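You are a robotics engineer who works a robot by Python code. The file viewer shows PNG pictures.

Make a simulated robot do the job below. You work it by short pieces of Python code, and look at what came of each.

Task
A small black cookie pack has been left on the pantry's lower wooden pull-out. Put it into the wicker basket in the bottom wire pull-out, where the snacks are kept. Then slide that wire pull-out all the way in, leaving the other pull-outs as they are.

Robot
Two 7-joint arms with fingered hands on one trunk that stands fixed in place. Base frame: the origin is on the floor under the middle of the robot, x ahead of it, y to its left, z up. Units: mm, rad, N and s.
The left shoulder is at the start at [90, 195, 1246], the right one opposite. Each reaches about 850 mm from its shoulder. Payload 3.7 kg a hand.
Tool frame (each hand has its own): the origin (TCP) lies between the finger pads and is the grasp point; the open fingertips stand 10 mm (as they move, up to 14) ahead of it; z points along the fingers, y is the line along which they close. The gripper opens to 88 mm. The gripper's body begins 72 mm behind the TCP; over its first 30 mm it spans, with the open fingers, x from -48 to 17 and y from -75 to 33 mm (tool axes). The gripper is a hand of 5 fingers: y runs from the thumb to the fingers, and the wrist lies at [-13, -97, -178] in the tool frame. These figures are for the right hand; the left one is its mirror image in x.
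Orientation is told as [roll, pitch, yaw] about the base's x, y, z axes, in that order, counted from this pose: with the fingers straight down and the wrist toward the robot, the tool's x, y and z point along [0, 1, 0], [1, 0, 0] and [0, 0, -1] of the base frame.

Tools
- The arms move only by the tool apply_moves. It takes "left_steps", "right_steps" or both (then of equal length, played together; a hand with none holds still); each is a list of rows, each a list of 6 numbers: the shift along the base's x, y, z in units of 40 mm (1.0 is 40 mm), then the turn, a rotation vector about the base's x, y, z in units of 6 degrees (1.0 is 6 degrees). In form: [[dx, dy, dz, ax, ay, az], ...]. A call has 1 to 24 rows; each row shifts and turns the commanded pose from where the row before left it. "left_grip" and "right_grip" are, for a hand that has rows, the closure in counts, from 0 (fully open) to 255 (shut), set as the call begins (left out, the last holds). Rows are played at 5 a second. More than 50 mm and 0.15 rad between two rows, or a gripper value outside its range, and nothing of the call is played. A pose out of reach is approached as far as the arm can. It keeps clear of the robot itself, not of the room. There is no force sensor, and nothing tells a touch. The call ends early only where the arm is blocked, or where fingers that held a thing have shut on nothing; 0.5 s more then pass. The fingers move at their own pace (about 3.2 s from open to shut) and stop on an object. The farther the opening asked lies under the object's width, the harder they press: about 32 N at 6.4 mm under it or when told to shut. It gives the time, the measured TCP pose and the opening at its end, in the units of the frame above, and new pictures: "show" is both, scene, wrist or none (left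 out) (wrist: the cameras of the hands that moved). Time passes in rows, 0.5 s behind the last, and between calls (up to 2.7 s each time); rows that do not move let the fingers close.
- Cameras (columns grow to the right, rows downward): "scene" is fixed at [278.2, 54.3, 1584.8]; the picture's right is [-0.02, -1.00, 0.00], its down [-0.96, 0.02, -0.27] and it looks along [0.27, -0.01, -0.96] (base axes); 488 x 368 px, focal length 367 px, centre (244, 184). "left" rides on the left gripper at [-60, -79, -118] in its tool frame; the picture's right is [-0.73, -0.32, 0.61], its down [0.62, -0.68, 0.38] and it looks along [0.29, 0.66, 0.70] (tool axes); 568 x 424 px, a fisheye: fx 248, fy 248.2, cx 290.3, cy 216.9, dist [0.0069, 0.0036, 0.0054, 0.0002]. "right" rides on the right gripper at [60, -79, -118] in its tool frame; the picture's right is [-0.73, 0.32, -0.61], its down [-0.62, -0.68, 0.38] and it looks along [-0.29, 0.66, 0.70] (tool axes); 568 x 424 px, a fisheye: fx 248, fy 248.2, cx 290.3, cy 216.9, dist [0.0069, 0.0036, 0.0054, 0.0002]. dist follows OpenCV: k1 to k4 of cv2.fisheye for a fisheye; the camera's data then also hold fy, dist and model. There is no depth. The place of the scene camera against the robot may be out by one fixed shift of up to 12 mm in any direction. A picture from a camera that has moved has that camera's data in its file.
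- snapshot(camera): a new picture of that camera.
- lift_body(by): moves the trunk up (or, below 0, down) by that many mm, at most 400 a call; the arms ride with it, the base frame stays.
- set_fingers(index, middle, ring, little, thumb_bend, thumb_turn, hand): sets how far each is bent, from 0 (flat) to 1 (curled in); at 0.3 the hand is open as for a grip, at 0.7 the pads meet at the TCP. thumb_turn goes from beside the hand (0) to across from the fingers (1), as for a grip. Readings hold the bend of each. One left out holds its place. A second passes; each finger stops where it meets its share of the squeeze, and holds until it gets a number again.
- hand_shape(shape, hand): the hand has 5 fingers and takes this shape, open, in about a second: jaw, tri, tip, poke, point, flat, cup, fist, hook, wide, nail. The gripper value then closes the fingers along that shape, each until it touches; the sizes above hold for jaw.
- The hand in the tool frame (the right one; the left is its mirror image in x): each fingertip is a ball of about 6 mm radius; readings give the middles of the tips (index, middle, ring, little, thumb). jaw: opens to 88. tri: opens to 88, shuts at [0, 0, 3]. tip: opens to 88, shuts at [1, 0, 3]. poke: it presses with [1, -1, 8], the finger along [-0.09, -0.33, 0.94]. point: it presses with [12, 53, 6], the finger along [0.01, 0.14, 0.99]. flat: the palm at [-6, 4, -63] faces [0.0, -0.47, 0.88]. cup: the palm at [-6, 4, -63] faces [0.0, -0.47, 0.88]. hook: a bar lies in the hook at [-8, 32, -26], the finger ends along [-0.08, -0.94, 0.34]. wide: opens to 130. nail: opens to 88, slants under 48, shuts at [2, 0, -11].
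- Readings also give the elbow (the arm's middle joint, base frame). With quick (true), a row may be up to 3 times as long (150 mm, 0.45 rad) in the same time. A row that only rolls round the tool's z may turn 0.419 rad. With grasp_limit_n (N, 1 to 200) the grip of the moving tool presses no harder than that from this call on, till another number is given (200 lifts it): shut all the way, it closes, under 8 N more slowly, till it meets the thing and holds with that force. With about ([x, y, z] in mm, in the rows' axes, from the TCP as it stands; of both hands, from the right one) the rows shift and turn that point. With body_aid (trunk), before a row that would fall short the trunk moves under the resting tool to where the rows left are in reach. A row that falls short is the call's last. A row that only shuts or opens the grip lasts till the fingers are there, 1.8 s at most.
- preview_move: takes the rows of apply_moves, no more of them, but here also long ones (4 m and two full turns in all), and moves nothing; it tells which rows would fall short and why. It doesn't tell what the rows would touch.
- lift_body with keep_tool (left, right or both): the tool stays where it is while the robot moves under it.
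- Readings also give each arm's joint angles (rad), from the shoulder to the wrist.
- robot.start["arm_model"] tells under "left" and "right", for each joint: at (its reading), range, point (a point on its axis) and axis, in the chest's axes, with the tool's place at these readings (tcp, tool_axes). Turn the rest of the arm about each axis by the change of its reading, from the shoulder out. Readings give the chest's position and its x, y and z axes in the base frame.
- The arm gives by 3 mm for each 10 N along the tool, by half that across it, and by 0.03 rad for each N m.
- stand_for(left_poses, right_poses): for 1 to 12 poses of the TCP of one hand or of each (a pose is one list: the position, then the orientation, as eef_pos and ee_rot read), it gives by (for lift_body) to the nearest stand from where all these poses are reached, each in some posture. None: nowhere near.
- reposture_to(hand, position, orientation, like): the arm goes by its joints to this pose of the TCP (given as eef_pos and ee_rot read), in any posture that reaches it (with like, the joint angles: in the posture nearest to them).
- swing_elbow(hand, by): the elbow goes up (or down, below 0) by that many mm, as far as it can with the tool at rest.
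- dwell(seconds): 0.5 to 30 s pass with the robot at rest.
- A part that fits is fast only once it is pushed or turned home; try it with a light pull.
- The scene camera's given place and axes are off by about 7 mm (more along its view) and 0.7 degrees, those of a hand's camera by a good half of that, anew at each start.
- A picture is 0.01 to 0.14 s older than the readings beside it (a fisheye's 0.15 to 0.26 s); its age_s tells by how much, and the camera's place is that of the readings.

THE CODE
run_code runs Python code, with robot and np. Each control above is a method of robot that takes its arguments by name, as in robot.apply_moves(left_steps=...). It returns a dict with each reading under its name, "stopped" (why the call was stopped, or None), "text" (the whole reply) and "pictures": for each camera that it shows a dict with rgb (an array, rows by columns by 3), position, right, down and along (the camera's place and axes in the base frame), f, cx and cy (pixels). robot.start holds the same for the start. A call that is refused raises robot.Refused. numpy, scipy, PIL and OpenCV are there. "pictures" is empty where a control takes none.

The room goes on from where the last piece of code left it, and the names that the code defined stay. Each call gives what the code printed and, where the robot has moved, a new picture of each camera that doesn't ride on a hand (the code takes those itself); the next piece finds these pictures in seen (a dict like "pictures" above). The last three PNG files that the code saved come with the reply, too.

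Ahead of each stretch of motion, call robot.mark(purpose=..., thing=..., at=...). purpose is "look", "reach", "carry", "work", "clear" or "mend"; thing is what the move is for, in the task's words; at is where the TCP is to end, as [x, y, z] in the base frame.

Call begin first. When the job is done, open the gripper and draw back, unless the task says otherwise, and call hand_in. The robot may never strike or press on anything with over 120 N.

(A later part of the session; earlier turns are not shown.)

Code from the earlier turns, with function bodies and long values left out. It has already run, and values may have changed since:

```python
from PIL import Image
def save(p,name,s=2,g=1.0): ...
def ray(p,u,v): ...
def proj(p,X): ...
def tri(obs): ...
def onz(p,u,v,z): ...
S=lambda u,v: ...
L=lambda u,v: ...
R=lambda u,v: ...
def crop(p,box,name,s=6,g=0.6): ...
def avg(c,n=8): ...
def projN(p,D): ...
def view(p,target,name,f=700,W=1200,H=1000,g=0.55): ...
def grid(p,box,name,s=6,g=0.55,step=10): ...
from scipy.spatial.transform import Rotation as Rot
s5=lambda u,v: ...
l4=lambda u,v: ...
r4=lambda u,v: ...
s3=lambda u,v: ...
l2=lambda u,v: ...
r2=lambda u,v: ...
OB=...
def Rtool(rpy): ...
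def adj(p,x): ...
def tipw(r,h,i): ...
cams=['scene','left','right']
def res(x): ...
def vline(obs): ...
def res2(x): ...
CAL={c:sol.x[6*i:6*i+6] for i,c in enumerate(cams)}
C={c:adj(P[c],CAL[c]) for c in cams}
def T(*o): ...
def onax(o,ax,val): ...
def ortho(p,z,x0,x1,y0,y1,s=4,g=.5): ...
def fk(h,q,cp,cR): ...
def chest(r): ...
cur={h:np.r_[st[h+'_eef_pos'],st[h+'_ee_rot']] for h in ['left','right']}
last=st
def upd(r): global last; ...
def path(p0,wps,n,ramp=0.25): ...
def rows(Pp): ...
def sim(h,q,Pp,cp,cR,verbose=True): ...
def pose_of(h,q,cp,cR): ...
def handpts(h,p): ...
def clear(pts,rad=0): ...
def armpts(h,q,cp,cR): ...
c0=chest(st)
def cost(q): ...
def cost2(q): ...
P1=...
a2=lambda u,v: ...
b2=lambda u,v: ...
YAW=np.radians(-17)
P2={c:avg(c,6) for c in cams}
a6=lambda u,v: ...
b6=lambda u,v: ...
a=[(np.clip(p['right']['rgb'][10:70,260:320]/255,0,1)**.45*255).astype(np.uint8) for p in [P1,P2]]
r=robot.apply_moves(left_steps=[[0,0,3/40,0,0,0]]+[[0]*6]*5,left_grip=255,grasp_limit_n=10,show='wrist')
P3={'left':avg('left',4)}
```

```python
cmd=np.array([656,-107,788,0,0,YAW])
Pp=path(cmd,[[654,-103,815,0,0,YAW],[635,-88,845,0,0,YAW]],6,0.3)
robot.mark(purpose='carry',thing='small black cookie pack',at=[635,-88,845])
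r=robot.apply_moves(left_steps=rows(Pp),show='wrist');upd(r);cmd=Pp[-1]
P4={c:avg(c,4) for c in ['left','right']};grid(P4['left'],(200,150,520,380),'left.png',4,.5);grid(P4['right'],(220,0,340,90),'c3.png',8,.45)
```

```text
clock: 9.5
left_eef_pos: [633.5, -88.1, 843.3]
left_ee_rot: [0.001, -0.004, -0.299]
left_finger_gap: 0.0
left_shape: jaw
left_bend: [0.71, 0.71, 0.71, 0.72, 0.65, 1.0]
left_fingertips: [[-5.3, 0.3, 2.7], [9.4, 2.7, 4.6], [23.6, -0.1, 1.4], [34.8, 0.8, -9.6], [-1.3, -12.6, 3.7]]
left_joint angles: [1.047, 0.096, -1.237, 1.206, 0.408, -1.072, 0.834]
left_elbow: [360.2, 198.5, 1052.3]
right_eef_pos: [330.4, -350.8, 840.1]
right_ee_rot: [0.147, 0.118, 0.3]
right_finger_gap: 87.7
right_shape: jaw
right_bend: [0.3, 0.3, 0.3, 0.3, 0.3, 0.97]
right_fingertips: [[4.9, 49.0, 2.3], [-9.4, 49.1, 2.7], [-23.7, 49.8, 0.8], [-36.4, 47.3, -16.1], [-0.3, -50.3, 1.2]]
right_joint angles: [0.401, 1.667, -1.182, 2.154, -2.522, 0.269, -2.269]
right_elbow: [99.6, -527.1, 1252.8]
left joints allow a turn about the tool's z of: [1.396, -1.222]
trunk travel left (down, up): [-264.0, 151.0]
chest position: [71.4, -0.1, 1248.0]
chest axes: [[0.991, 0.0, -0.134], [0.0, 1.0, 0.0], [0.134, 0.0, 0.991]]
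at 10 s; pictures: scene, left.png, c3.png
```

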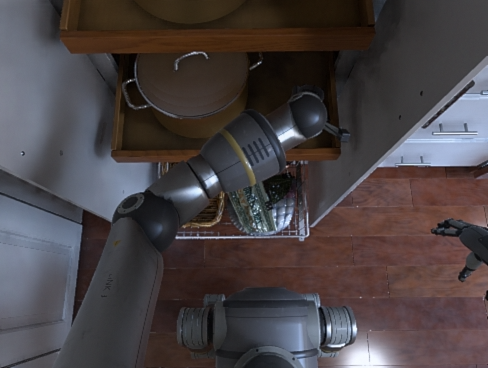

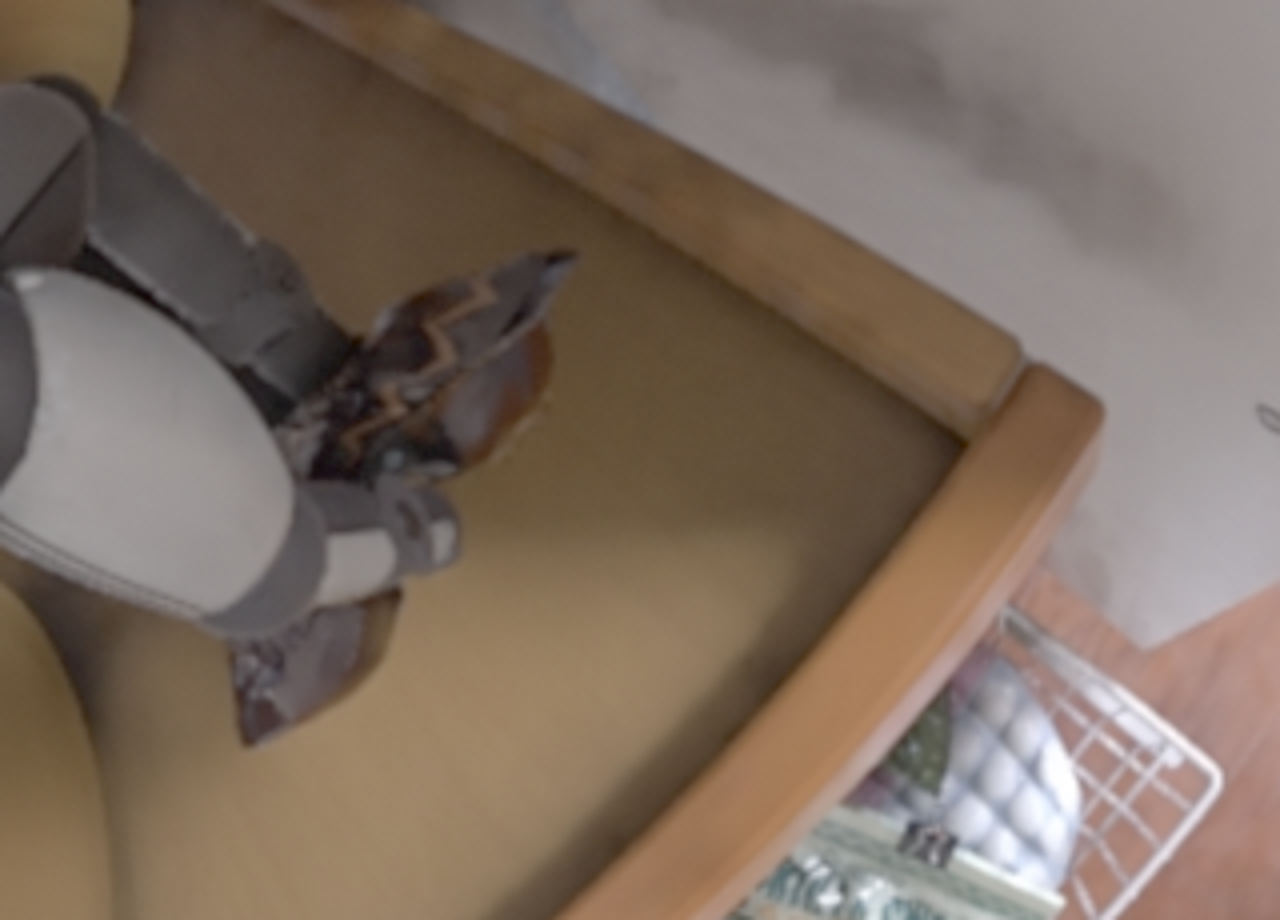

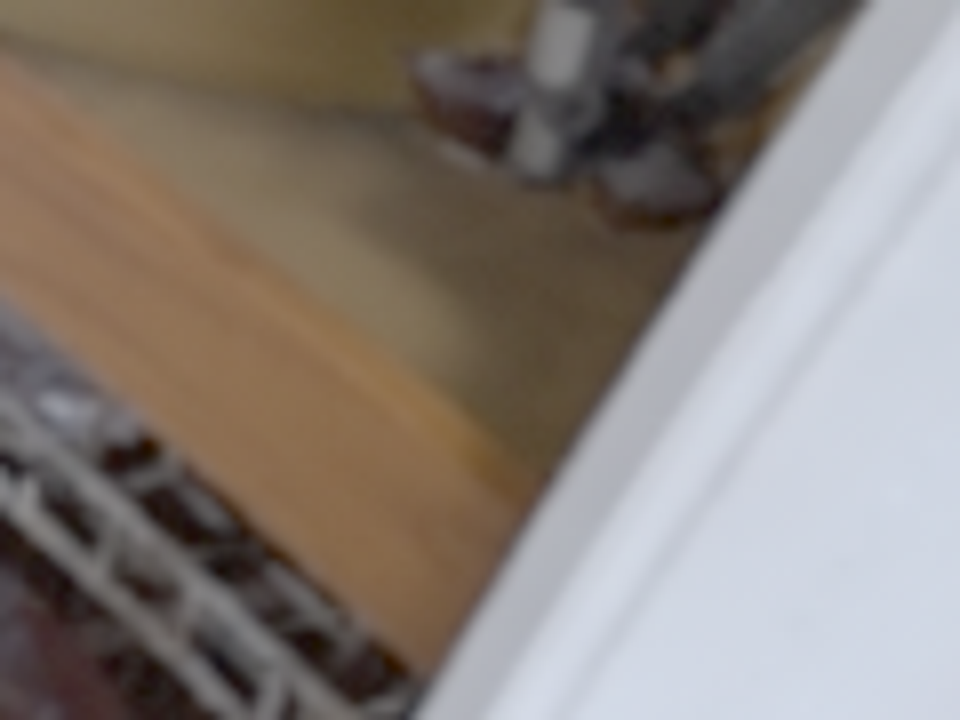

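```python
Pp=path(cmd,[[545,-45,850,0,0,YAW],[475,70,825,0,0,-0.22],[455,200,745,0,0,-0.12]],14)
q=sim('left',last['left_joint angles'],Pp,*chest(last))
for p in Pp: print(p[:3].round(),clear(handpts('left',p)))
print(robot.preview_move(left_steps=rows(Pp))['text'])
cB=(np.array([275,0,995.]),0.7)
for t in np.linspace(0,1,5)[1:]:
    cp=c0[0]*(1-t)+cB[0]*t;cR=Rot.from_euler('y',0.134*(1-t)+cB[1]*t).as_matrix()
    q=sim('left',q,[Pp[-1]-[0,0,264*t,0,0,0]],cp,cR)
P_=path(Pp[-1]-[0,0,264,0,0,0],[[560,230,420,0,0,-.1],[595,235,275,0,0,-.1]],10)
q=sim('left',q,P_,cp,cR);print(clear(armpts('left',q,cp,cR),60))
```

```text
0 [635. -88. 845.] q [ 1.05  0.1  -1.23  1.21  0.41 -1.07  0.83] elb [ 362.  199. 1049.] wr [ 546.  -48. 1023.] 0.0
2 [604. -78. 848.] q [ 1.01  0.17 -1.24  1.38  0.38 -1.15  0.89] elb [ 352.  224. 1039.] wr [ 515.  -38. 1026.] 0.0
4 [548. -47. 850.] q [ 0.93  0.32 -1.26  1.68  0.32 -1.26  0.97] elb [ 329.  273. 1024.] wr [ 459.   -7. 1028.] 0.0
6 [504.   5. 843.] q [ 0.84  0.5  -1.26  1.9   0.27 -1.29  1.04] elb [ 297.  328. 1018.] wr [ 414.   43. 1021.] 0.0
8 [476.  67. 826.] q [ 0.75  0.68 -1.25  2.02  0.22 -1.24  1.09] elb [ 259.  382. 1025.] wr [ 384.  100. 1004.] 0.0
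10 [463. 124. 800.] q [ 0.67  0.83 -1.24  2.03  0.18 -1.11  1.14] elb [ 226.  420. 1038.] wr [370. 154. 978.] 0.0
12 [456. 177. 764.] q [ 0.6   0.92 -1.24  1.96  0.13 -0.95  1.19] elb [ 200.  442. 1049.] wr [362. 203. 942.] 0.0
14 [455. 200. 745.] q [ 0.56  0.94 -1.23  1.9   0.1  -0.87  1.22] elb [ 191.  448. 1051.] wr [360. 224. 923.] 0.0
[635. -88. 845.] {'doorR': 63, 'doorL': 425, 'low': 35, 'up': 39}
[625. -85. 846.] {'doorR': 66, 'doorL': 422, 'low': 36, 'up': 49}
[604. -78. 848.] {'doorR': 73, 'doorL': 415, 'low': 38, 'up': 68}
[576. -66. 850.] {'doorR': 91, 'doorL': 402, 'low': 39, 'up': 88}
[548. -47. 850.] {'doorR': 120, 'doorL': 384, 'low': 39, 'up': 105}
[525. -24. 848.] {'doorR': 148, 'doorL': 361, 'low': 38, 'up': 123}
[504.   5. 843.] {'doorR': 178, 'doorL': 334, 'low': 32, 'up': 143}
[487.  36. 835.] {'doorR': 211, 'doorL': 303, 'low': 25, 'up': 163}
[476.  67. 826.] {'doorR': 243, 'doorL': 273, 'low': 18, 'up': 178}
[469.  95. 815.] {'doorR': 272, 'doorL': 244, 'low': 18, 'up': 190}
[463. 124. 800.] {'doorR': 298, 'doorL': 216, 'low': 24, 'up': 205}
[458. 153. 781.] {'doorR': 323, 'doorL': 188, 'low': 29, 'up': 221}
[456. 177. 764.] {'doorR': 343, 'doorL': 164, 'low': 33, 'up': 235}
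[455. 192. 751.] {'doorR': 357, 'doorL': 149, 'low': 34, 'up': 244}
[455. 200. 745.] {'doorR': 363, 'doorL': 141, 'low': 34, 'up': 247}
every row is in reach
left fingertips at the last pose, as now bent (base frame): [[455.0, 195.0, 742.0], [458.0, 208.0, 741.0], [457.0, 223.0, 744.0], [460.0, 234.0, 755.0], [441.0, 202.0, 742.0]]
0 [455. 200. 679.] q [ 0.55  1.   -1.18  2.02 -0.02 -0.91  1.28] elb [209. 459. 987.] wr [360. 224. 857.] 0.0
0 [455. 200. 613.] q [ 0.54  1.04 -1.14  2.12 -0.15 -0.94  1.34] elb [227. 468. 924.] wr [360. 224. 791.] 0.0
0 [455. 200. 547.] q [ 0.51  1.07 -1.1   2.2  -0.3  -0.97  1.4 ] elb [245. 474. 864.] wr [360. 224. 725.] 0.0
0 [455. 200. 481.] q [ 0.47  1.09 -1.06  2.25 -0.46 -0.98  1.47] elb [265. 478. 806.] wr [360. 224. 659.] 0.0
0 [455. 200. 481.] q [ 0.47  1.09 -1.06  2.25 -0.46 -0.98  1.47] elb [265. 478. 806.] wr [360. 224. 659.] 0.0
2 [493. 211. 469.] q [ 0.56  1.07 -1.04  2.16 -0.35 -0.92  1.43] elb [280. 475. 801.] wr [398. 235. 647.] 0.0
4 [549. 228. 434.] q [ 0.69  1.   -1.03  1.95 -0.23 -0.79  1.36] elb [304. 461. 780.] wr [454. 250. 612.] 0.0
6 [576. 232. 386.] q [ 0.75  0.88 -1.04  1.72 -0.23 -0.67  1.34] elb [316. 436. 752.] wr [481. 255. 564.] 0.0
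8 [592. 235. 317.] q [ 0.78  0.71 -1.03  1.38 -0.33 -0.48  1.37] elb [327. 392. 715.] wr [497. 257. 495.] 0.0
10 [595. 235. 275.] q [ 0.78  0.58 -0.98  1.13 -0.47 -0.35  1.43] elb [331. 355. 692.] wr [500. 257. 453.] 0.0
{'doorR': 399, 'doorL': 36, 'low': 162, 'up': 319}
at 11 s; pictures: scene
```

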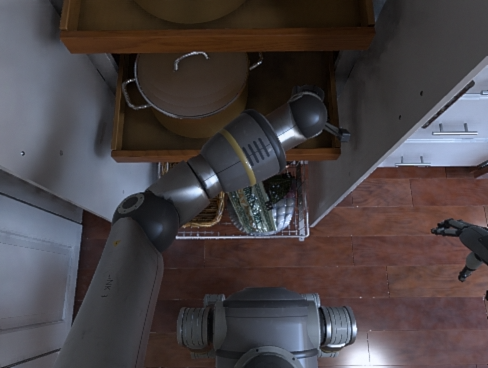

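```python
Pp=path(cmd,[[545,-45,852,0,0,YAW],[472,65,828,0,0,-0.22],[455,185,745,0,0,-0.12]],14)
robot.mark(purpose='carry',thing='small black cookie pack',at=[455,185,595])
r=robot.apply_moves(left_steps=rows(Pp),show='wrist');upd(r);cmd=Pp[-1]
P5={c:avg(c,4) for c in ['left','right']};save(P5['left'],'c1.png',2,.55)
if r['stopped'] is None:
    r=robot.lift_body(by=-150);upd(r)
    P6={c:avg(c,4) for c in cams};save(P6['left'],'left.png',2,.55);save(P6['right'],'right.png',2,.55)
```

```text
clock: 14.3
left_eef_pos: [454.1, 183.4, 746.4]
left_ee_rot: [-0.004, -0.003, -0.123]
left_finger_gap: 0.0
left_shape: jaw
left_bend: [0.71, 0.71, 0.71, 0.72, 0.65, 1.0]
left_fingertips: [[-5.3, 0.3, 2.7], [9.4, 2.7, 4.6], [23.6, -0.1, 1.4], [34.8, 0.8, -9.6], [-0.3, -14.2, 2.9]]
left_joint angles: [0.562, 0.908, -1.23, 1.908, 0.091, -0.909, 1.216]
left_elbow: [192.1, 439.2, 1041.7]
right_eef_pos: [330.4, -350.7, 840.1]
right_ee_rot: [0.147, 0.118, 0.3]
right_finger_gap: 87.7
right_shape: jaw
right_bend: [0.3, 0.3, 0.3, 0.3, 0.3, 0.97]
right_fingertips: [[4.9, 49.0, 2.3], [-9.4, 49.1, 2.7], [-23.7, 49.8, 0.8], [-36.4, 47.3, -16.1], [-0.3, -50.3, 1.2]]
right_joint angles: [0.4, 1.665, -1.182, 2.152, -2.52, 0.271, -2.272]
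right_elbow: [99.6, -527.1, 1252.8]
left joints allow a turn about the tool's z of: [0.873, -2.793]
trunk travel left (down, up): [-264.0, 151.0]
chest position: [71.0, -0.1, 1248.6]
chest axes: [[0.9912, 0.0, -0.1327], [0.0, 1.0, 0.0], [0.1327, 0.0, 0.9912]]
clock: 16.8
left_eef_pos: [455.4, 185.7, 596.3]
left_ee_rot: [0.0, -0.006, -0.123]
left_finger_gap: 0.0
left_shape: jaw
left_bend: [0.71, 0.71, 0.71, 0.72, 0.65, 1.0]
left_fingertips: [[-5.3, 0.3, 2.7], [9.6, 0.8, 4.8], [23.6, -0.1, 1.4], [34.8, 0.8, -9.6], [1.1, -13.9, 3.1]]
left_joint angles: [0.188, 0.761, -0.529, 2.192, -0.113, -0.942, 0.848]
left_elbow: [138.9, 413.2, 845.9]
right_eef_pos: [330.3, -349.7, 690.2]
right_ee_rot: [0.146, 0.124, 0.299]
right_finger_gap: 87.7
right_shape: jaw
right_bend: [0.3, 0.3, 0.3, 0.3, 0.3, 0.97]
right_fingertips: [[4.9, 49.0, 2.3], [-9.4, 49.1, 2.7], [-23.7, 49.8, 0.8], [-36.4, 47.3, -16.1], [-0.3, -50.3, 1.2]]
right_joint angles: [1.642, 1.951, -2.182, 2.34, -2.857, 0.204, -2.234]
right_elbow: [114.9, -513.5, 1121.4]
trunk travel left (down, up): [-114.0, 301.0]
chest position: [195.9, 0.2, 1098.9]
chest axes: [[0.8324, 0.0, -0.5542], [0.0, 1.0, 0.0], [0.5542, -0.0001, 0.8324]]
at 17 s; pictures: scene, c1.png, left.png, right.png
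```

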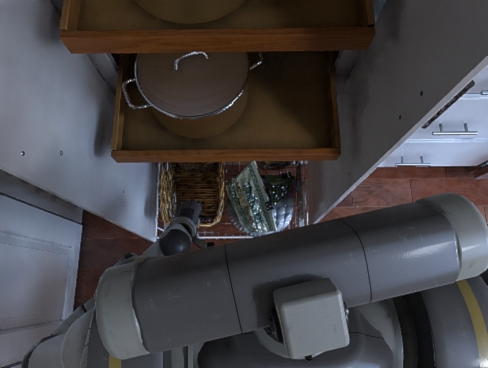

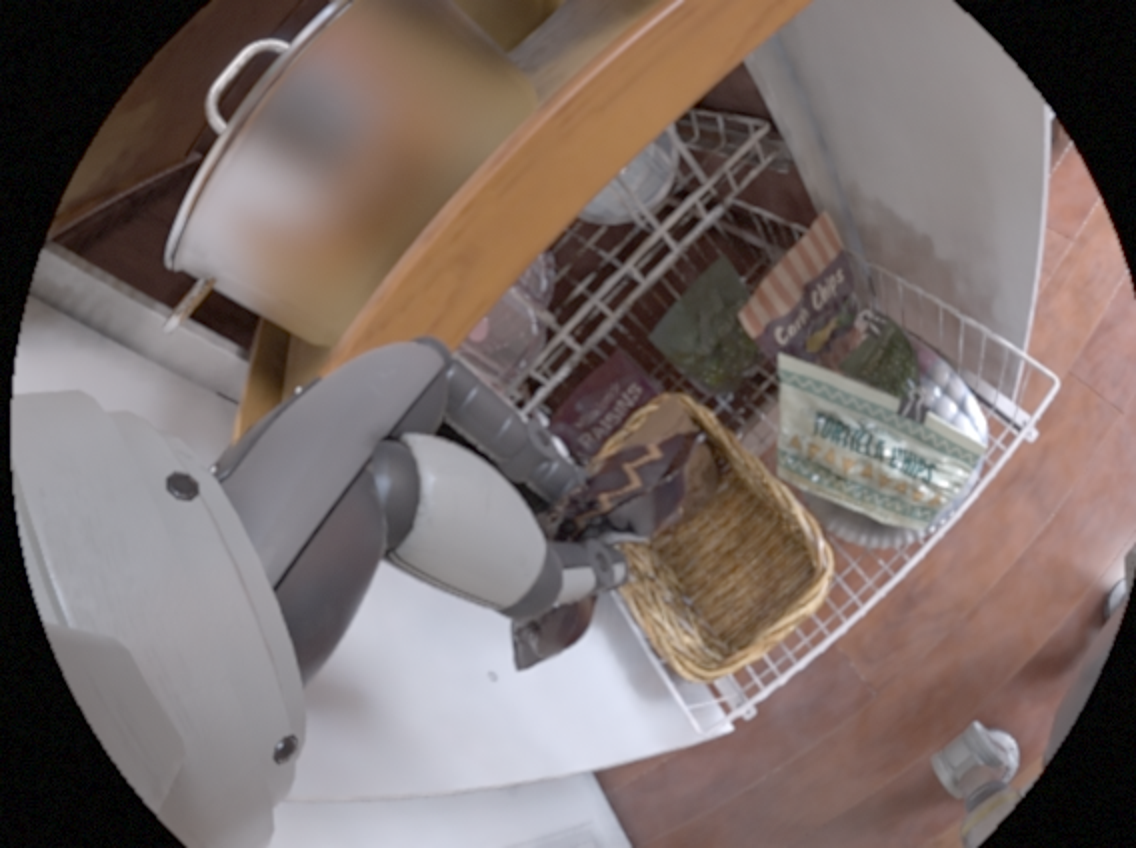

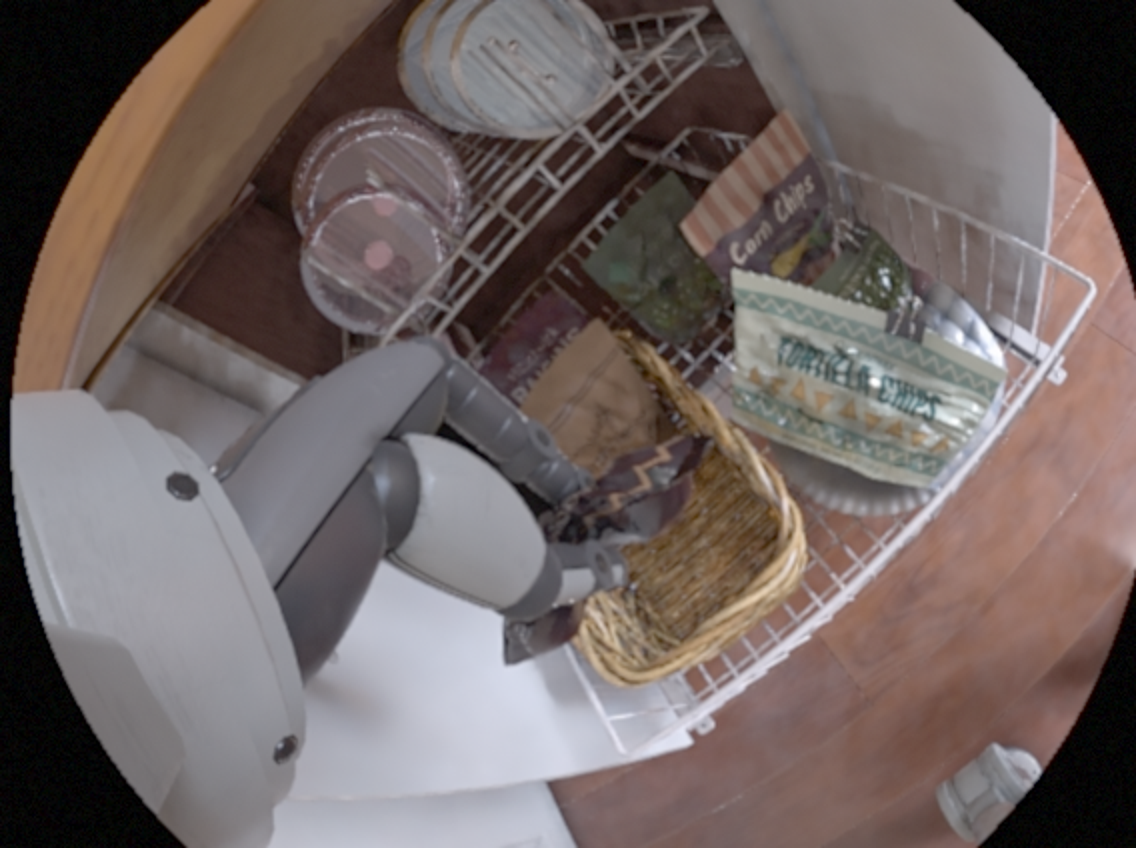

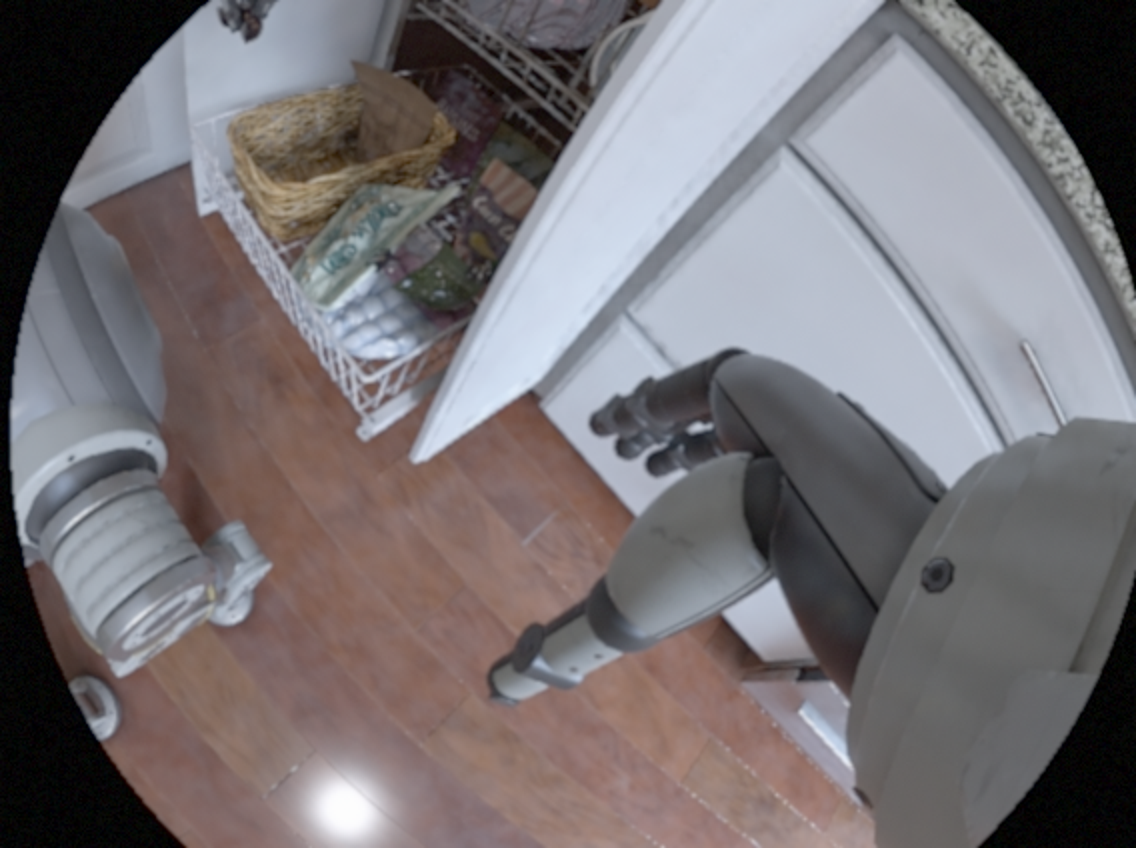

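```python
cmd=cmd-[0,0,150,0,0,0]
C['l5']=adj(P5['left'],CAL['left']);C['l6']=adj(P6['left'],CAL['left']);C['r6']=adj(P6['right'],CAL['right'])
c5=lambda u,v:('l5',u/2-.5,v/2-.5)
c6=lambda u,v:('l6',u/2-.5,v/2-.5)
d6=lambda u,v:('r6',u/2-.5,v/2-.5)
print('wireFR',T(c5(1059,381),c6(1094,285),d6(369,381),*OB['wireFR']))
print('wireFL',T(c5(697,737),c6(622,751),d6(194,124),*OB['wireFL']))
print('railL',T(c5(747,711),c6(704,725),*OB['railL']))
print('railR',T(c5(1032,435),c6(1058,376),d6(364,434),*OB['railR']))
print('greenTop',T(c5(779,352),c6(731,267),d6(461,184),b2(432,259)))
print('greenFront',T(c5(986,447),c6(1004,370),d6(327,307)))
print('cornTopL',T(c5(738,316),c6(680,226),d6(494,159),b2(461,231)))
print('upper wire FR rim',T(c5(770,123),c6(708,9)))
print('brownL',T(d6(352,61),b2(335,133)))
print('doorRbot',T(d6(409,457),b2(396,487),*OB['doorRbot']))
print('doorLbot',T(c5(732,731),c6(693,743),d6(200,217),s5(280,1215)))
Image.fromarray(np.vstack([np.hstack([ortho(C[c],z,410,800,100,380,s=1.5,g=.6) for c in ['scene','left','l5','l6']]) for z in [350,245]])).save('c1.png')
VR6=view(C['r6'],[620,150,400],'vr.png',1000,1300,1000)
VL6=view(C['l6'],[700,100,400],'vl.png',560,1400,1200)
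for z in [400,350,300,270]:
    print(z,[robot.stand_for(left_poses=[[x,180,z,0,0,0]]).get('by') for x in [340,380,430,500,560,600,650,700,740,780]])
for tgt in [[570,230,350],[570,230,270],[730,130,345],[760,130,345]]:
    print(tgt,robot.preview_move(left_steps=rows(np.array([cmd,tgt+[0,0,0]])))['text'].split('\n')[0])
```

```text
wireFR (array([ 431.6, -152.2,  371.5]), [[1.0, 1.3], [0.6, 0.8], [0.4, 0.0], [-0.5, -0.8], [0.7, -0.5], [0.2, -0.5]])
wireFL (array([431. , 346.4, 377.1]), [[2.0, -1.6], [0.5, 2.0], [-0.6, 0.3], [-0.2, -0.5], [0.4, -0.3], [-0.4, -1.8]])
railL (array([441.4, 345.4, 217.2]), [[0.5, 0.3], [0.2, -0.2], [0.1, -0.3], [0.0, 1.1], [0.6, -0.7]])
railR (array([ 440.2, -153.3,  222.6]), [[0.5, 0.8], [0.2, 0.3], [1.1, -0.2], [-0.0, -0.7], [0.5, 0.5], [-0.1, -0.2]])
greenTop (array([690.5,  22.2, 397.4]), [[0.4, 0.0], [-0.0, 0.2], [0.3, 0.6], [-0.1, -0.8]])
greenFront (array([452. , -47.1, 365.1]), [[0.6, 1.5], [1.3, 1.0], [2.1, -1.0]])
cornTopL (array([741.1,  25. , 431.8]), [[0.7, 0.1], [-0.1, 0.8], [0.8, -0.7], [-0.1, 0.2]])
upper wire FR rim (array([ 795.2, -158.1,  555.7]), [[0.2, -0.1], [-0.2, 0.1]])
brownL (array([704.3, 362.1, 410.4]), [[-0.3, -0.1], [0.3, 0.0]])
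doorRbot (array([ 493.4, -200.5,  155.7]), [[1.5, -0.4], [0.0, 0.2], [-0.0, 0.1], [-0.9, 0.3]])
doorLbot (array([440.8, 406.7, 136.9]), [[0.4, -0.6], [-0.3, 0.8], [0.3, -0.1], [-0.2, 0.2]])
400 [None, None, None, 0.0, 0.0, 0.0, None, None, None, None]
350 [None, None, None, None, None, None, None, None, None, None]
300 [None, None, None, None, None, None, None, None, None, None]
270 [None, None, None, None, None, None, None, None, None, None]
[570, 230, 350] every row is in reach
[570, 230, 270] left hand would fall short: row 1 (row 1: the arm is stretched; short by 53.0 mm and 0.017 rad; no clear posture reaches the last pose from here; with body_aid the robot looks for a place from which the rows are in reach)
[730, 130, 345] left hand would fall short: row 1 (row 1: the arm is stretched; short by 65.0 mm and 0.017 rad; no clear posture reaches the last pose from here; with body_aid the robot looks for a place from which the rows are in reach)
[760, 130, 345] left hand would fall short: row 1 (row 1: the arm is stretched; short by 85.0 mm and 0.035 rad; no clear posture reaches the last pose from here; with body_aid the robot looks for a place from which the rows are in reach)
at 17 s; pictures: scene, c1.png, vr.png, vl.png
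```

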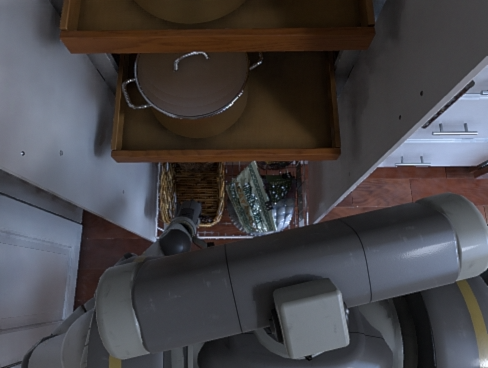

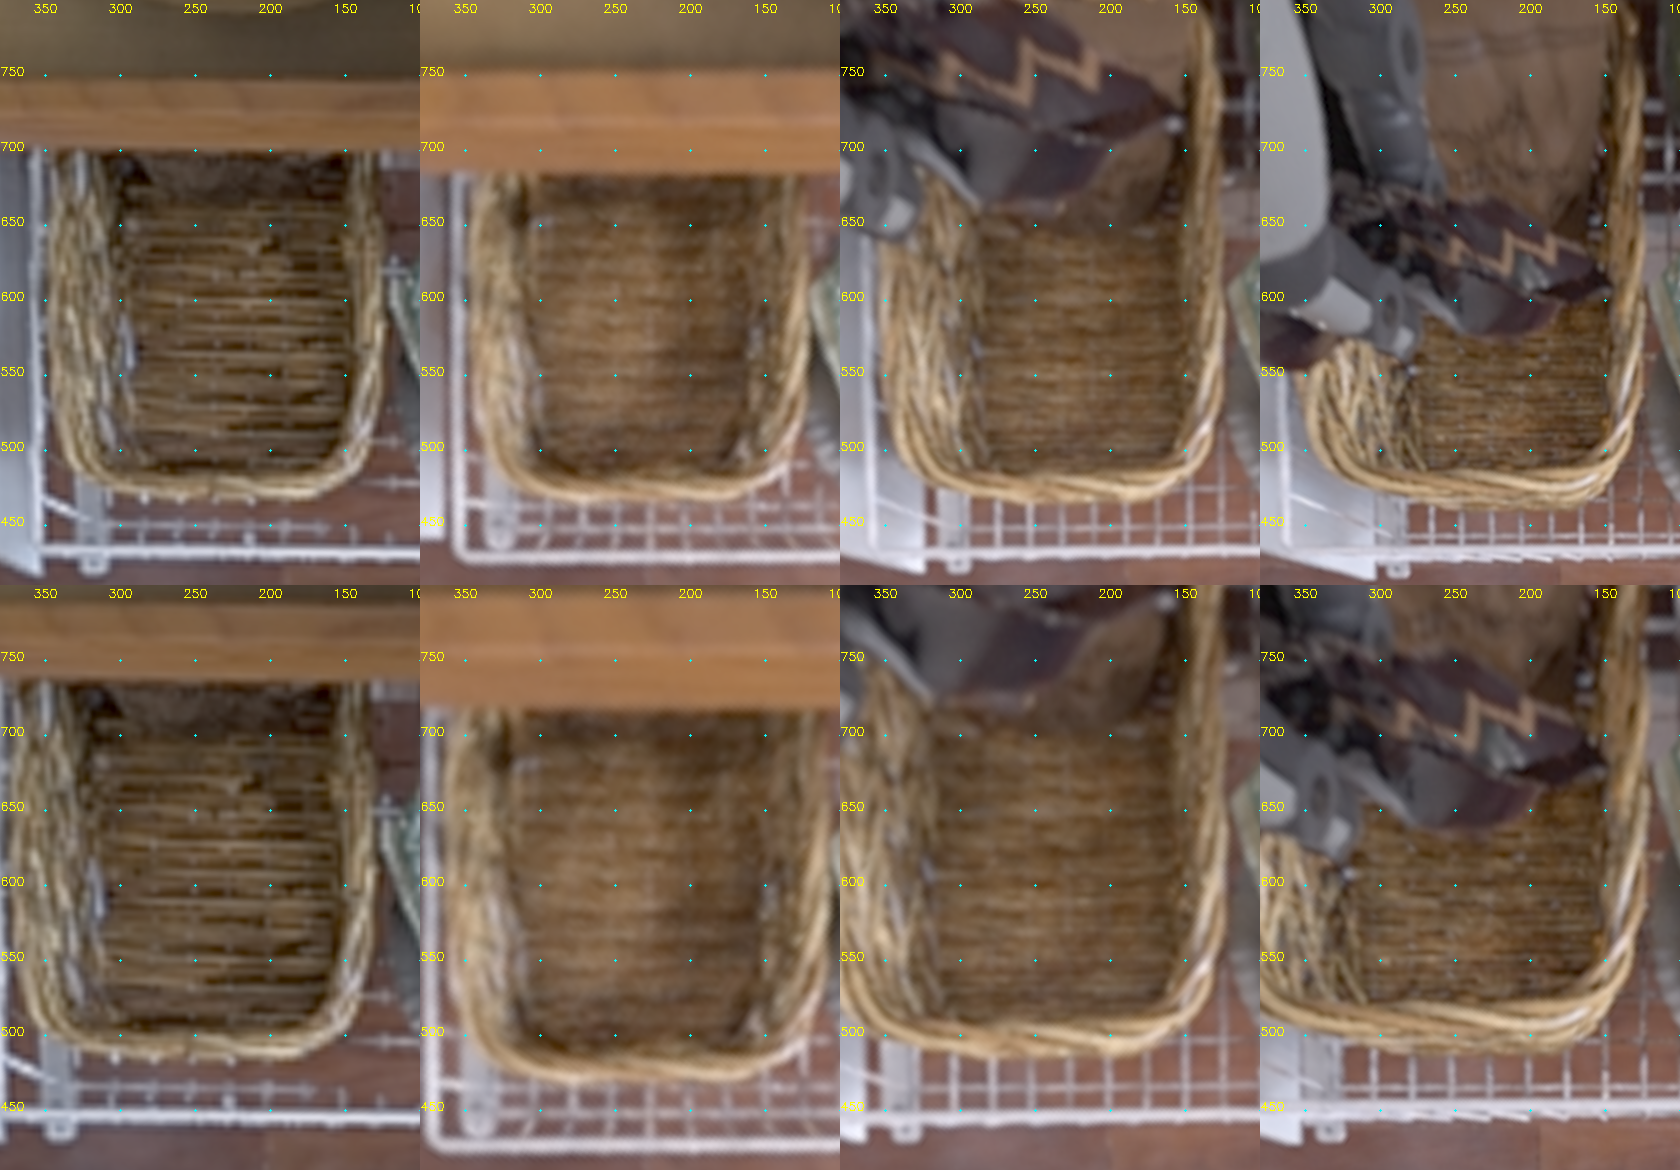

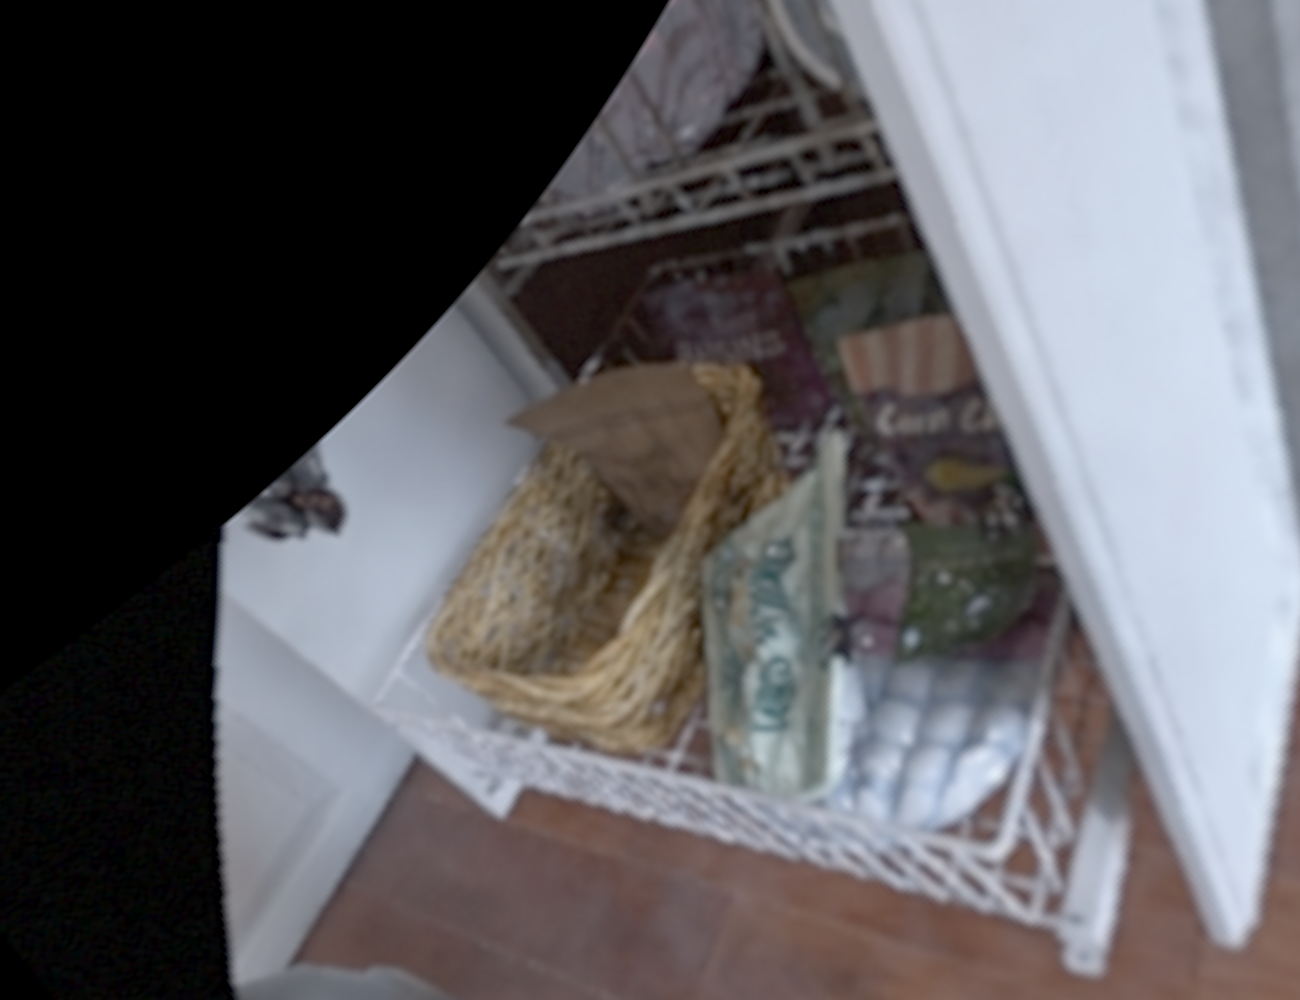

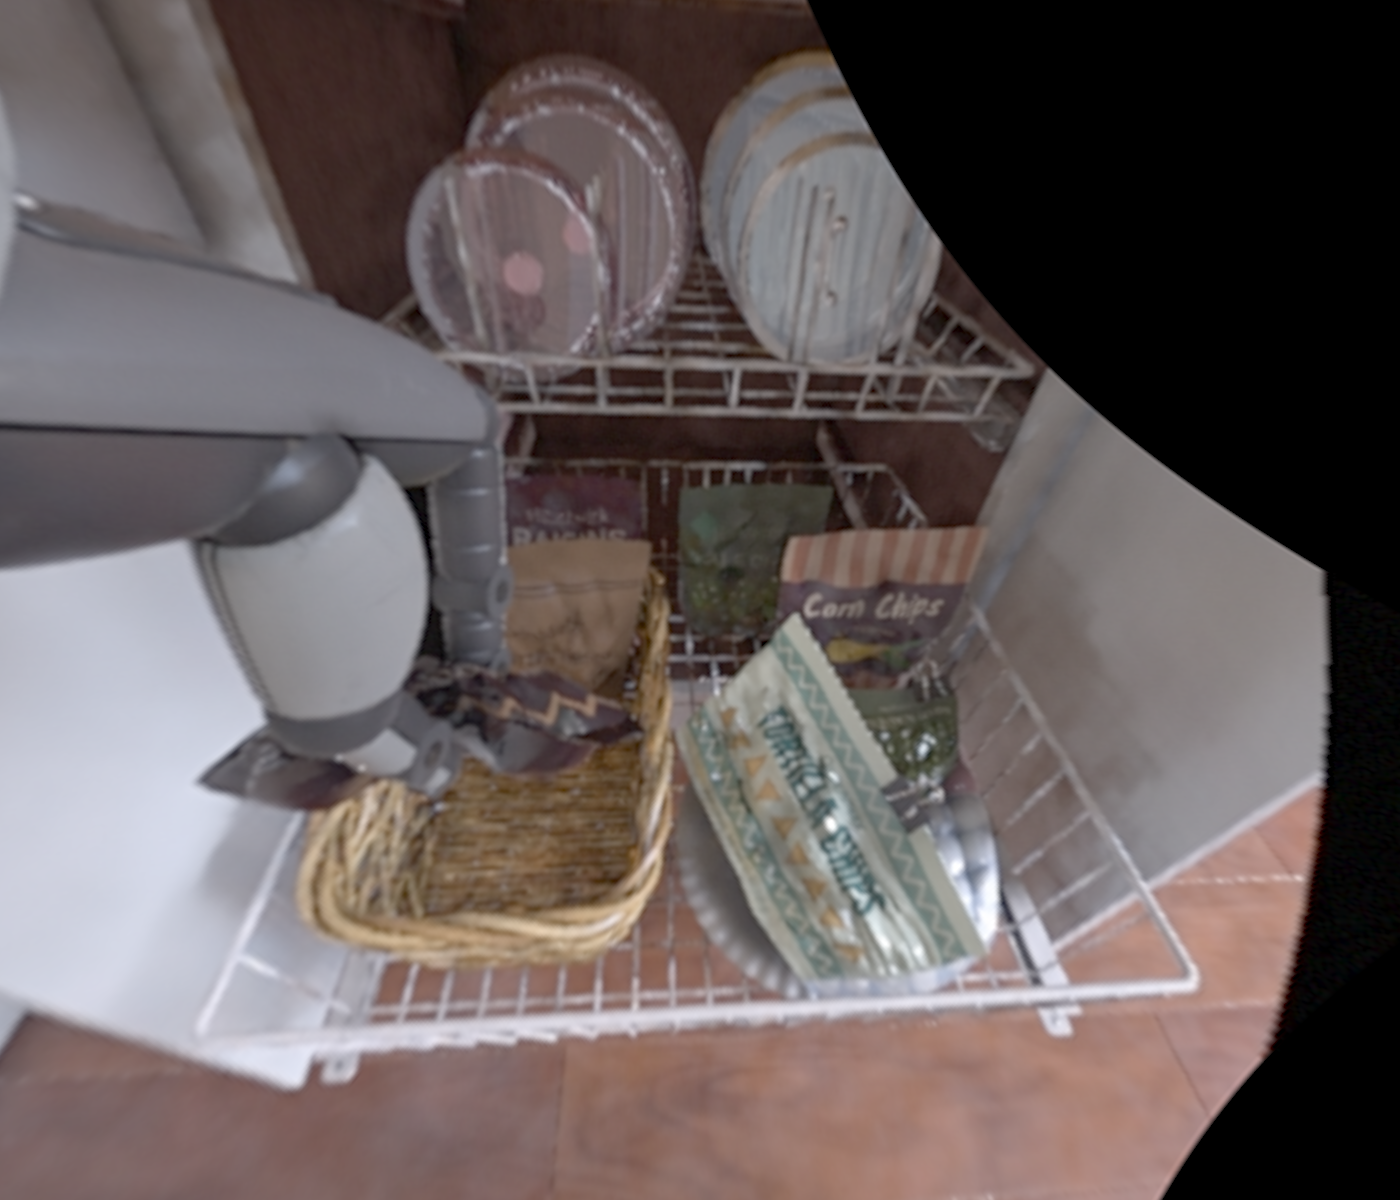

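```python
robot.mark(purpose='carry',thing='small black cookie pack',at=[455,185,490])
r=robot.lift_body(by=-105);upd(r)
P7={c:avg(c,4) for c in cams};save(P7['left'],'left.png',2,.55);save(P7['right'],'right.png',2,.55)
print(robot.preview_move(left_steps=[[0]*6])['text'])
```

```text
clock: 17.7
left_eef_pos: [454.5, 185.4, 589.7]
left_ee_rot: [0.0, -0.001, -0.122]
left_finger_gap: 0.0
left_shape: jaw
left_bend: [0.71, 0.71, 0.71, 0.72, 0.65, 1.0]
left_fingertips: [[-5.3, 0.3, 2.7], [9.6, 0.8, 4.8], [23.6, -0.1, 1.4], [34.8, 0.8, -9.6], [1.1, -13.9, 3.1]]
left_joint angles: [0.19, 0.761, -0.525, 2.197, -0.119, -0.941, 0.85]
left_elbow: [140.8, 414.6, 842.0]
left hand out of reach, approached as far as the arm can: row 1 (row 1: the arm would meet the robot's body; short by 100.0 mm and 0.0 rad)
right_eef_pos: [330.3, -349.3, 686.9]
right_ee_rot: [0.148, 0.124, 0.299]
right_finger_gap: 87.7
right_shape: jaw
right_bend: [0.3, 0.3, 0.3, 0.3, 0.3, 0.97]
right_fingertips: [[4.9, 49.0, 2.3], [-9.4, 49.1, 2.7], [-23.7, 49.8, 0.8], [-36.4, 47.3, -16.1], [-0.3, -50.3, 1.2]]
right_joint angles: [1.667, 1.963, -2.197, 2.344, -2.854, 0.201, -2.251]
right_elbow: [117.1, -511.9, 1117.2]
trunk travel left (down, up): [-109.0, 306.0]
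chest position: [200.1, 0.8, 1093.8]
chest axes: [[0.8235, 0.0, -0.5673], [0.0, 1.0, 0.0], [0.5673, 0.0, 0.8235]]
every row is in reach
left fingertips at the last pose, as now bent (base frame): [[455.0, 180.0, 587.0], [456.0, 194.0, 586.0], [457.0, 208.0, 589.0], [459.0, 220.0, 600.0], [440.0, 188.0, 587.0]]
at 18 s; pictures: scene, left.png, right.png
```

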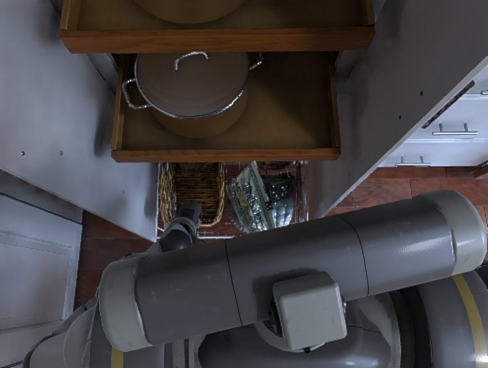

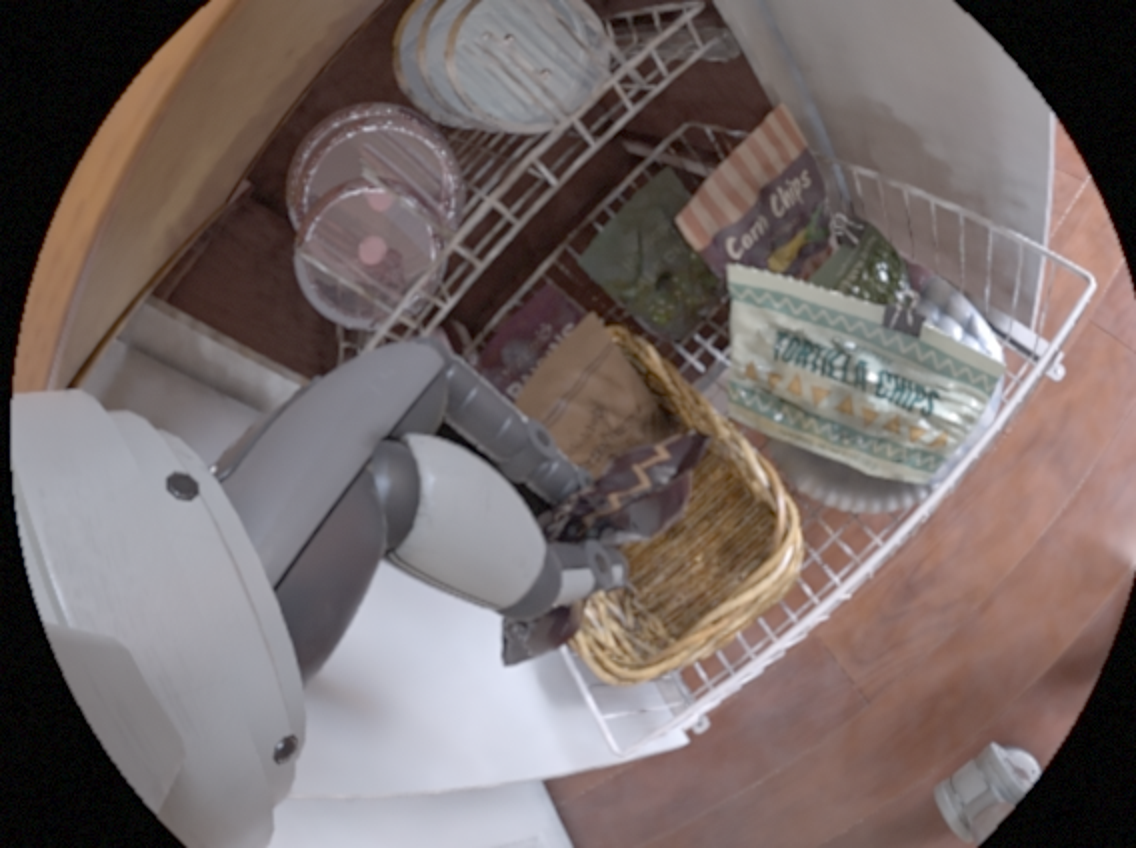

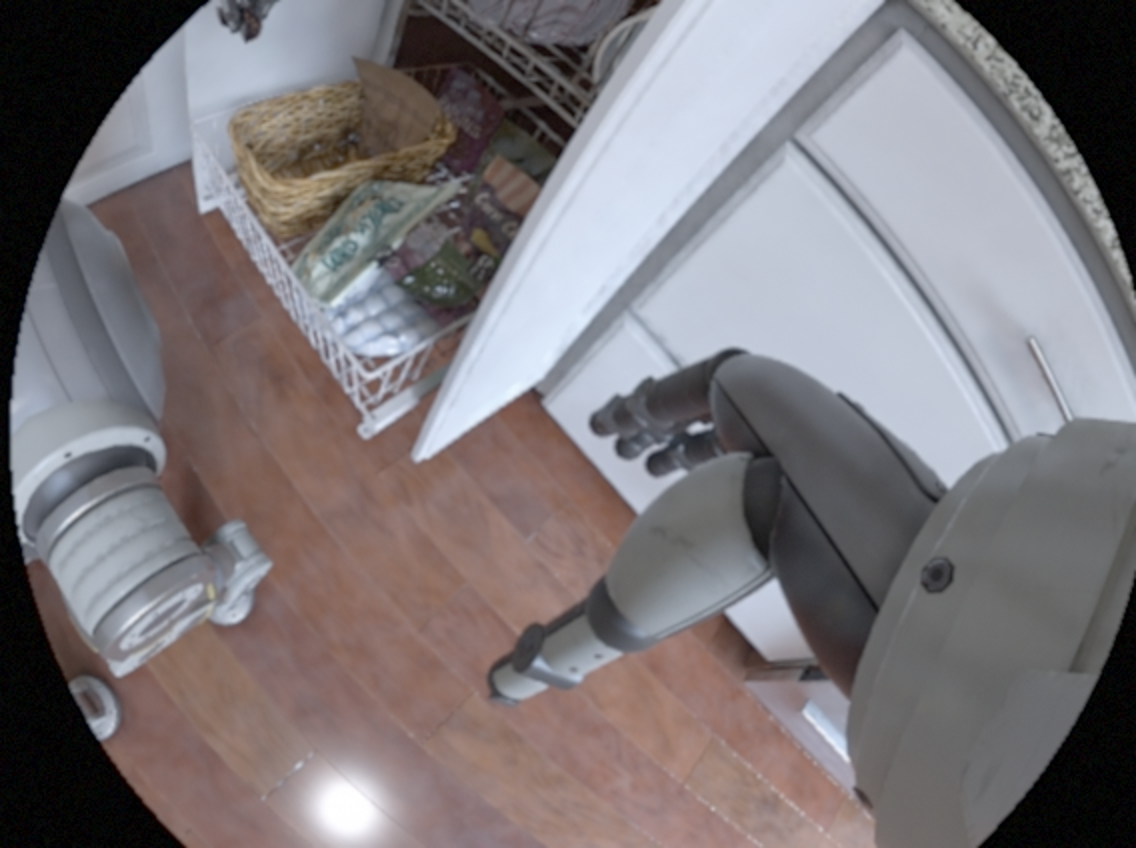

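```python
save(P7['scene'],'scene.png',3,.5)
cmd=np.array([455,185,590,0,0,-0.12])
print('hip',T(b2(195,625),d6(165,610)),T(b2(195,625),s3(1065,985)))
print('foot',T(b2(283,580),d6(271,567),s3(957,884)))
for tgt in [[570,-180,400],[570,-180,330],[570,-180,270],[570,-180,230],[730,-100,345],[780,-100,345]]:
    print(tgt,robot.stand_for(right_poses=[tgt+[0,0,0]]).get('by'),robot.preview_move(right_steps=rows(np.array([cur['right'],tgt+[0,0,0]])))['text'].split('\n')[0])
for tgt in [[540,230,330],[540,230,315],[540,230,300],[540,230,285],[700,180,400],[750,180,450],[850,195,800],[900,195,800],[950,195,800],[400,600,500],[400,600,400]]:
    print(tgt,robot.stand_for(left_poses=[tgt+[0,0,0]]).get('by'),robot.preview_move(left_steps=rows(np.array([cmd,tgt+[0,0,0]])))['text'].split('\n')[0])
for d in [[-1,0,0],[-2,0,0],[-3,0,0],[0,0,-1],[0,0,-2.5],[0,0,-5],[0,-1,0],[0,-3,0],[0,0,2]]:
    print(d,robot.preview_move(left_steps=[d+[0,0,0]])['text'].split('\n')[0])
for d in [[-1,0,0],[0,0,-1],[0,0,-2.5],[0,1,0],[0,2,0]]:
    print('R',d,robot.preview_move(right_steps=[d+[0,0,0]])['text'].split('\n')[0])
```

```text
hip (array([ 111.1, -186.5,  261.3]), [[0.5, -1.8], [-0.6, 2.3]]) (array([ 158.4, -239.7,  516.4]), [[-0.4, 0.5], [-0.2, -0.5]])
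foot (array([ 242.5, -208.8,  196.5]), [[-1.0, 0.7], [0.2, -0.1], [-0.0, -0.9]])
[570, -180, 400] -100.0 right hand would fall short: row 1 (row 1: joint 3, 5 at its end (1 is at the shoulder); short by 366.0 mm and 0.297 rad; another posture of the arm reaches the last pose; with body_aid the robot looks for a place from which the rows are in reach)
[570, -180, 330] -100.0 right hand would fall short: row 1 (row 1: joint 3, 5 at its end (1 is at the shoulder); short by 421.0 mm and 0.314 rad; another posture of the arm reaches the last pose; with body_aid the robot looks for a place from which the rows are in reach)
[570, -180, 270] -100.0 right hand would fall short: row 1 (row 1: joint 3, 5 at its end (1 is at the shoulder); short by 469.0 mm and 0.314 rad; the last pose is in reach with the trunk moved by -100.0 mm; with body_aid the robot looks for a place from which the rows are in reach)
[570, -180, 230] -100.0 right hand would fall short: row 1 (row 1: joint 3, 5 at its end (1 is at the shoulder); short by 502.0 mm and 0.314 rad; the last pose is in reach with the trunk moved by -100.0 mm; with body_aid the robot looks for a place from which the rows are in reach)
[730, -100, 345] -100.0 right hand would fall short: row 1 (row 1: joint 3, 5 at its end (1 is at the shoulder); short by 531.0 mm and 0.332 rad; the last pose is in reach with the trunk moved by -100.0 mm; with body_aid the robot looks for a place from which the rows are in reach)
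[780, -100, 345] None right hand would fall short: row 1 (row 1: joint 3, 5 at its end (1 is at the shoulder); short by 563.0 mm and 0.314 rad; the last pose is in reach with the trunk moved by -100.0 mm; with body_aid the robot looks for a place from which the rows are in reach)
[540, 230, 330] None every row is in reach
[540, 230, 315] None every row is in reach
[540, 230, 300] None left hand would fall short: row 1 (row 1: the arm is stretched; short by 6.0 mm and 0.0 rad; no clear posture reaches the last pose from here; with body_aid the robot looks for a place from which the rows are in reach)
[540, 230, 285] None left hand would fall short: row 1 (row 1: the arm is stretched; short by 20.0 mm and 0.0 rad; no clear posture reaches the last pose from here; with body_aid the robot looks for a place from which the rows are in reach)
[700, 180, 400] None every row is in reach
[750, 180, 450] None every row is in reach
[850, 195, 800] 0.0 every row is in reach
[900, 195, 800] 0.0 every row is in reach
[950, 195, 800] None every row is in reach
[400, 600, 500] 0.0 every row is in reach
[400, 600, 400] None left hand would fall short: row 1 (row 1: the arm is stretched; short by 22.0 mm and 0.0 rad; no clear posture reaches the last pose from here; with body_aid the robot looks for a place from which the rows are in reach)
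[-1, 0, 0] every row is in reach
[-2, 0, 0] every row is in reach
[-3, 0, 0] every row is in reach
[0, 0, -1] every row is in reach
[0, 0, -2.5] every row is in reach
[0, 0, -5] every row is in reach
[0, -1, 0] every row is in reach
[0, -3, 0] every row is in reach
[0, 0, 2] every row is in reach
R [-1, 0, 0] every row is in reach
R [0, 0, -1] every row is in reach
R [0, 0, -2.5] right hand would fall short: row 1 (row 1: joint 3, 5 at its end (1 is at the shoulder); short by 55.0 mm and 0.0 rad; another posture of the arm reaches the last pose; with body_aid the robot looks for a place from which the rows are in reach)
R [0, 1, 0] every row is in reach
R [0, 2, 0] right hand would fall short: row 1 (row 1: joint 3, 4, 5 at its end (1 is at the shoulder); short by 19.0 mm and 0.0 rad; another posture of the arm reaches the last pose; with body_aid the robot looks for a place from which the rows are in reach)
at 18 s; pictures: scene, scene.png
```

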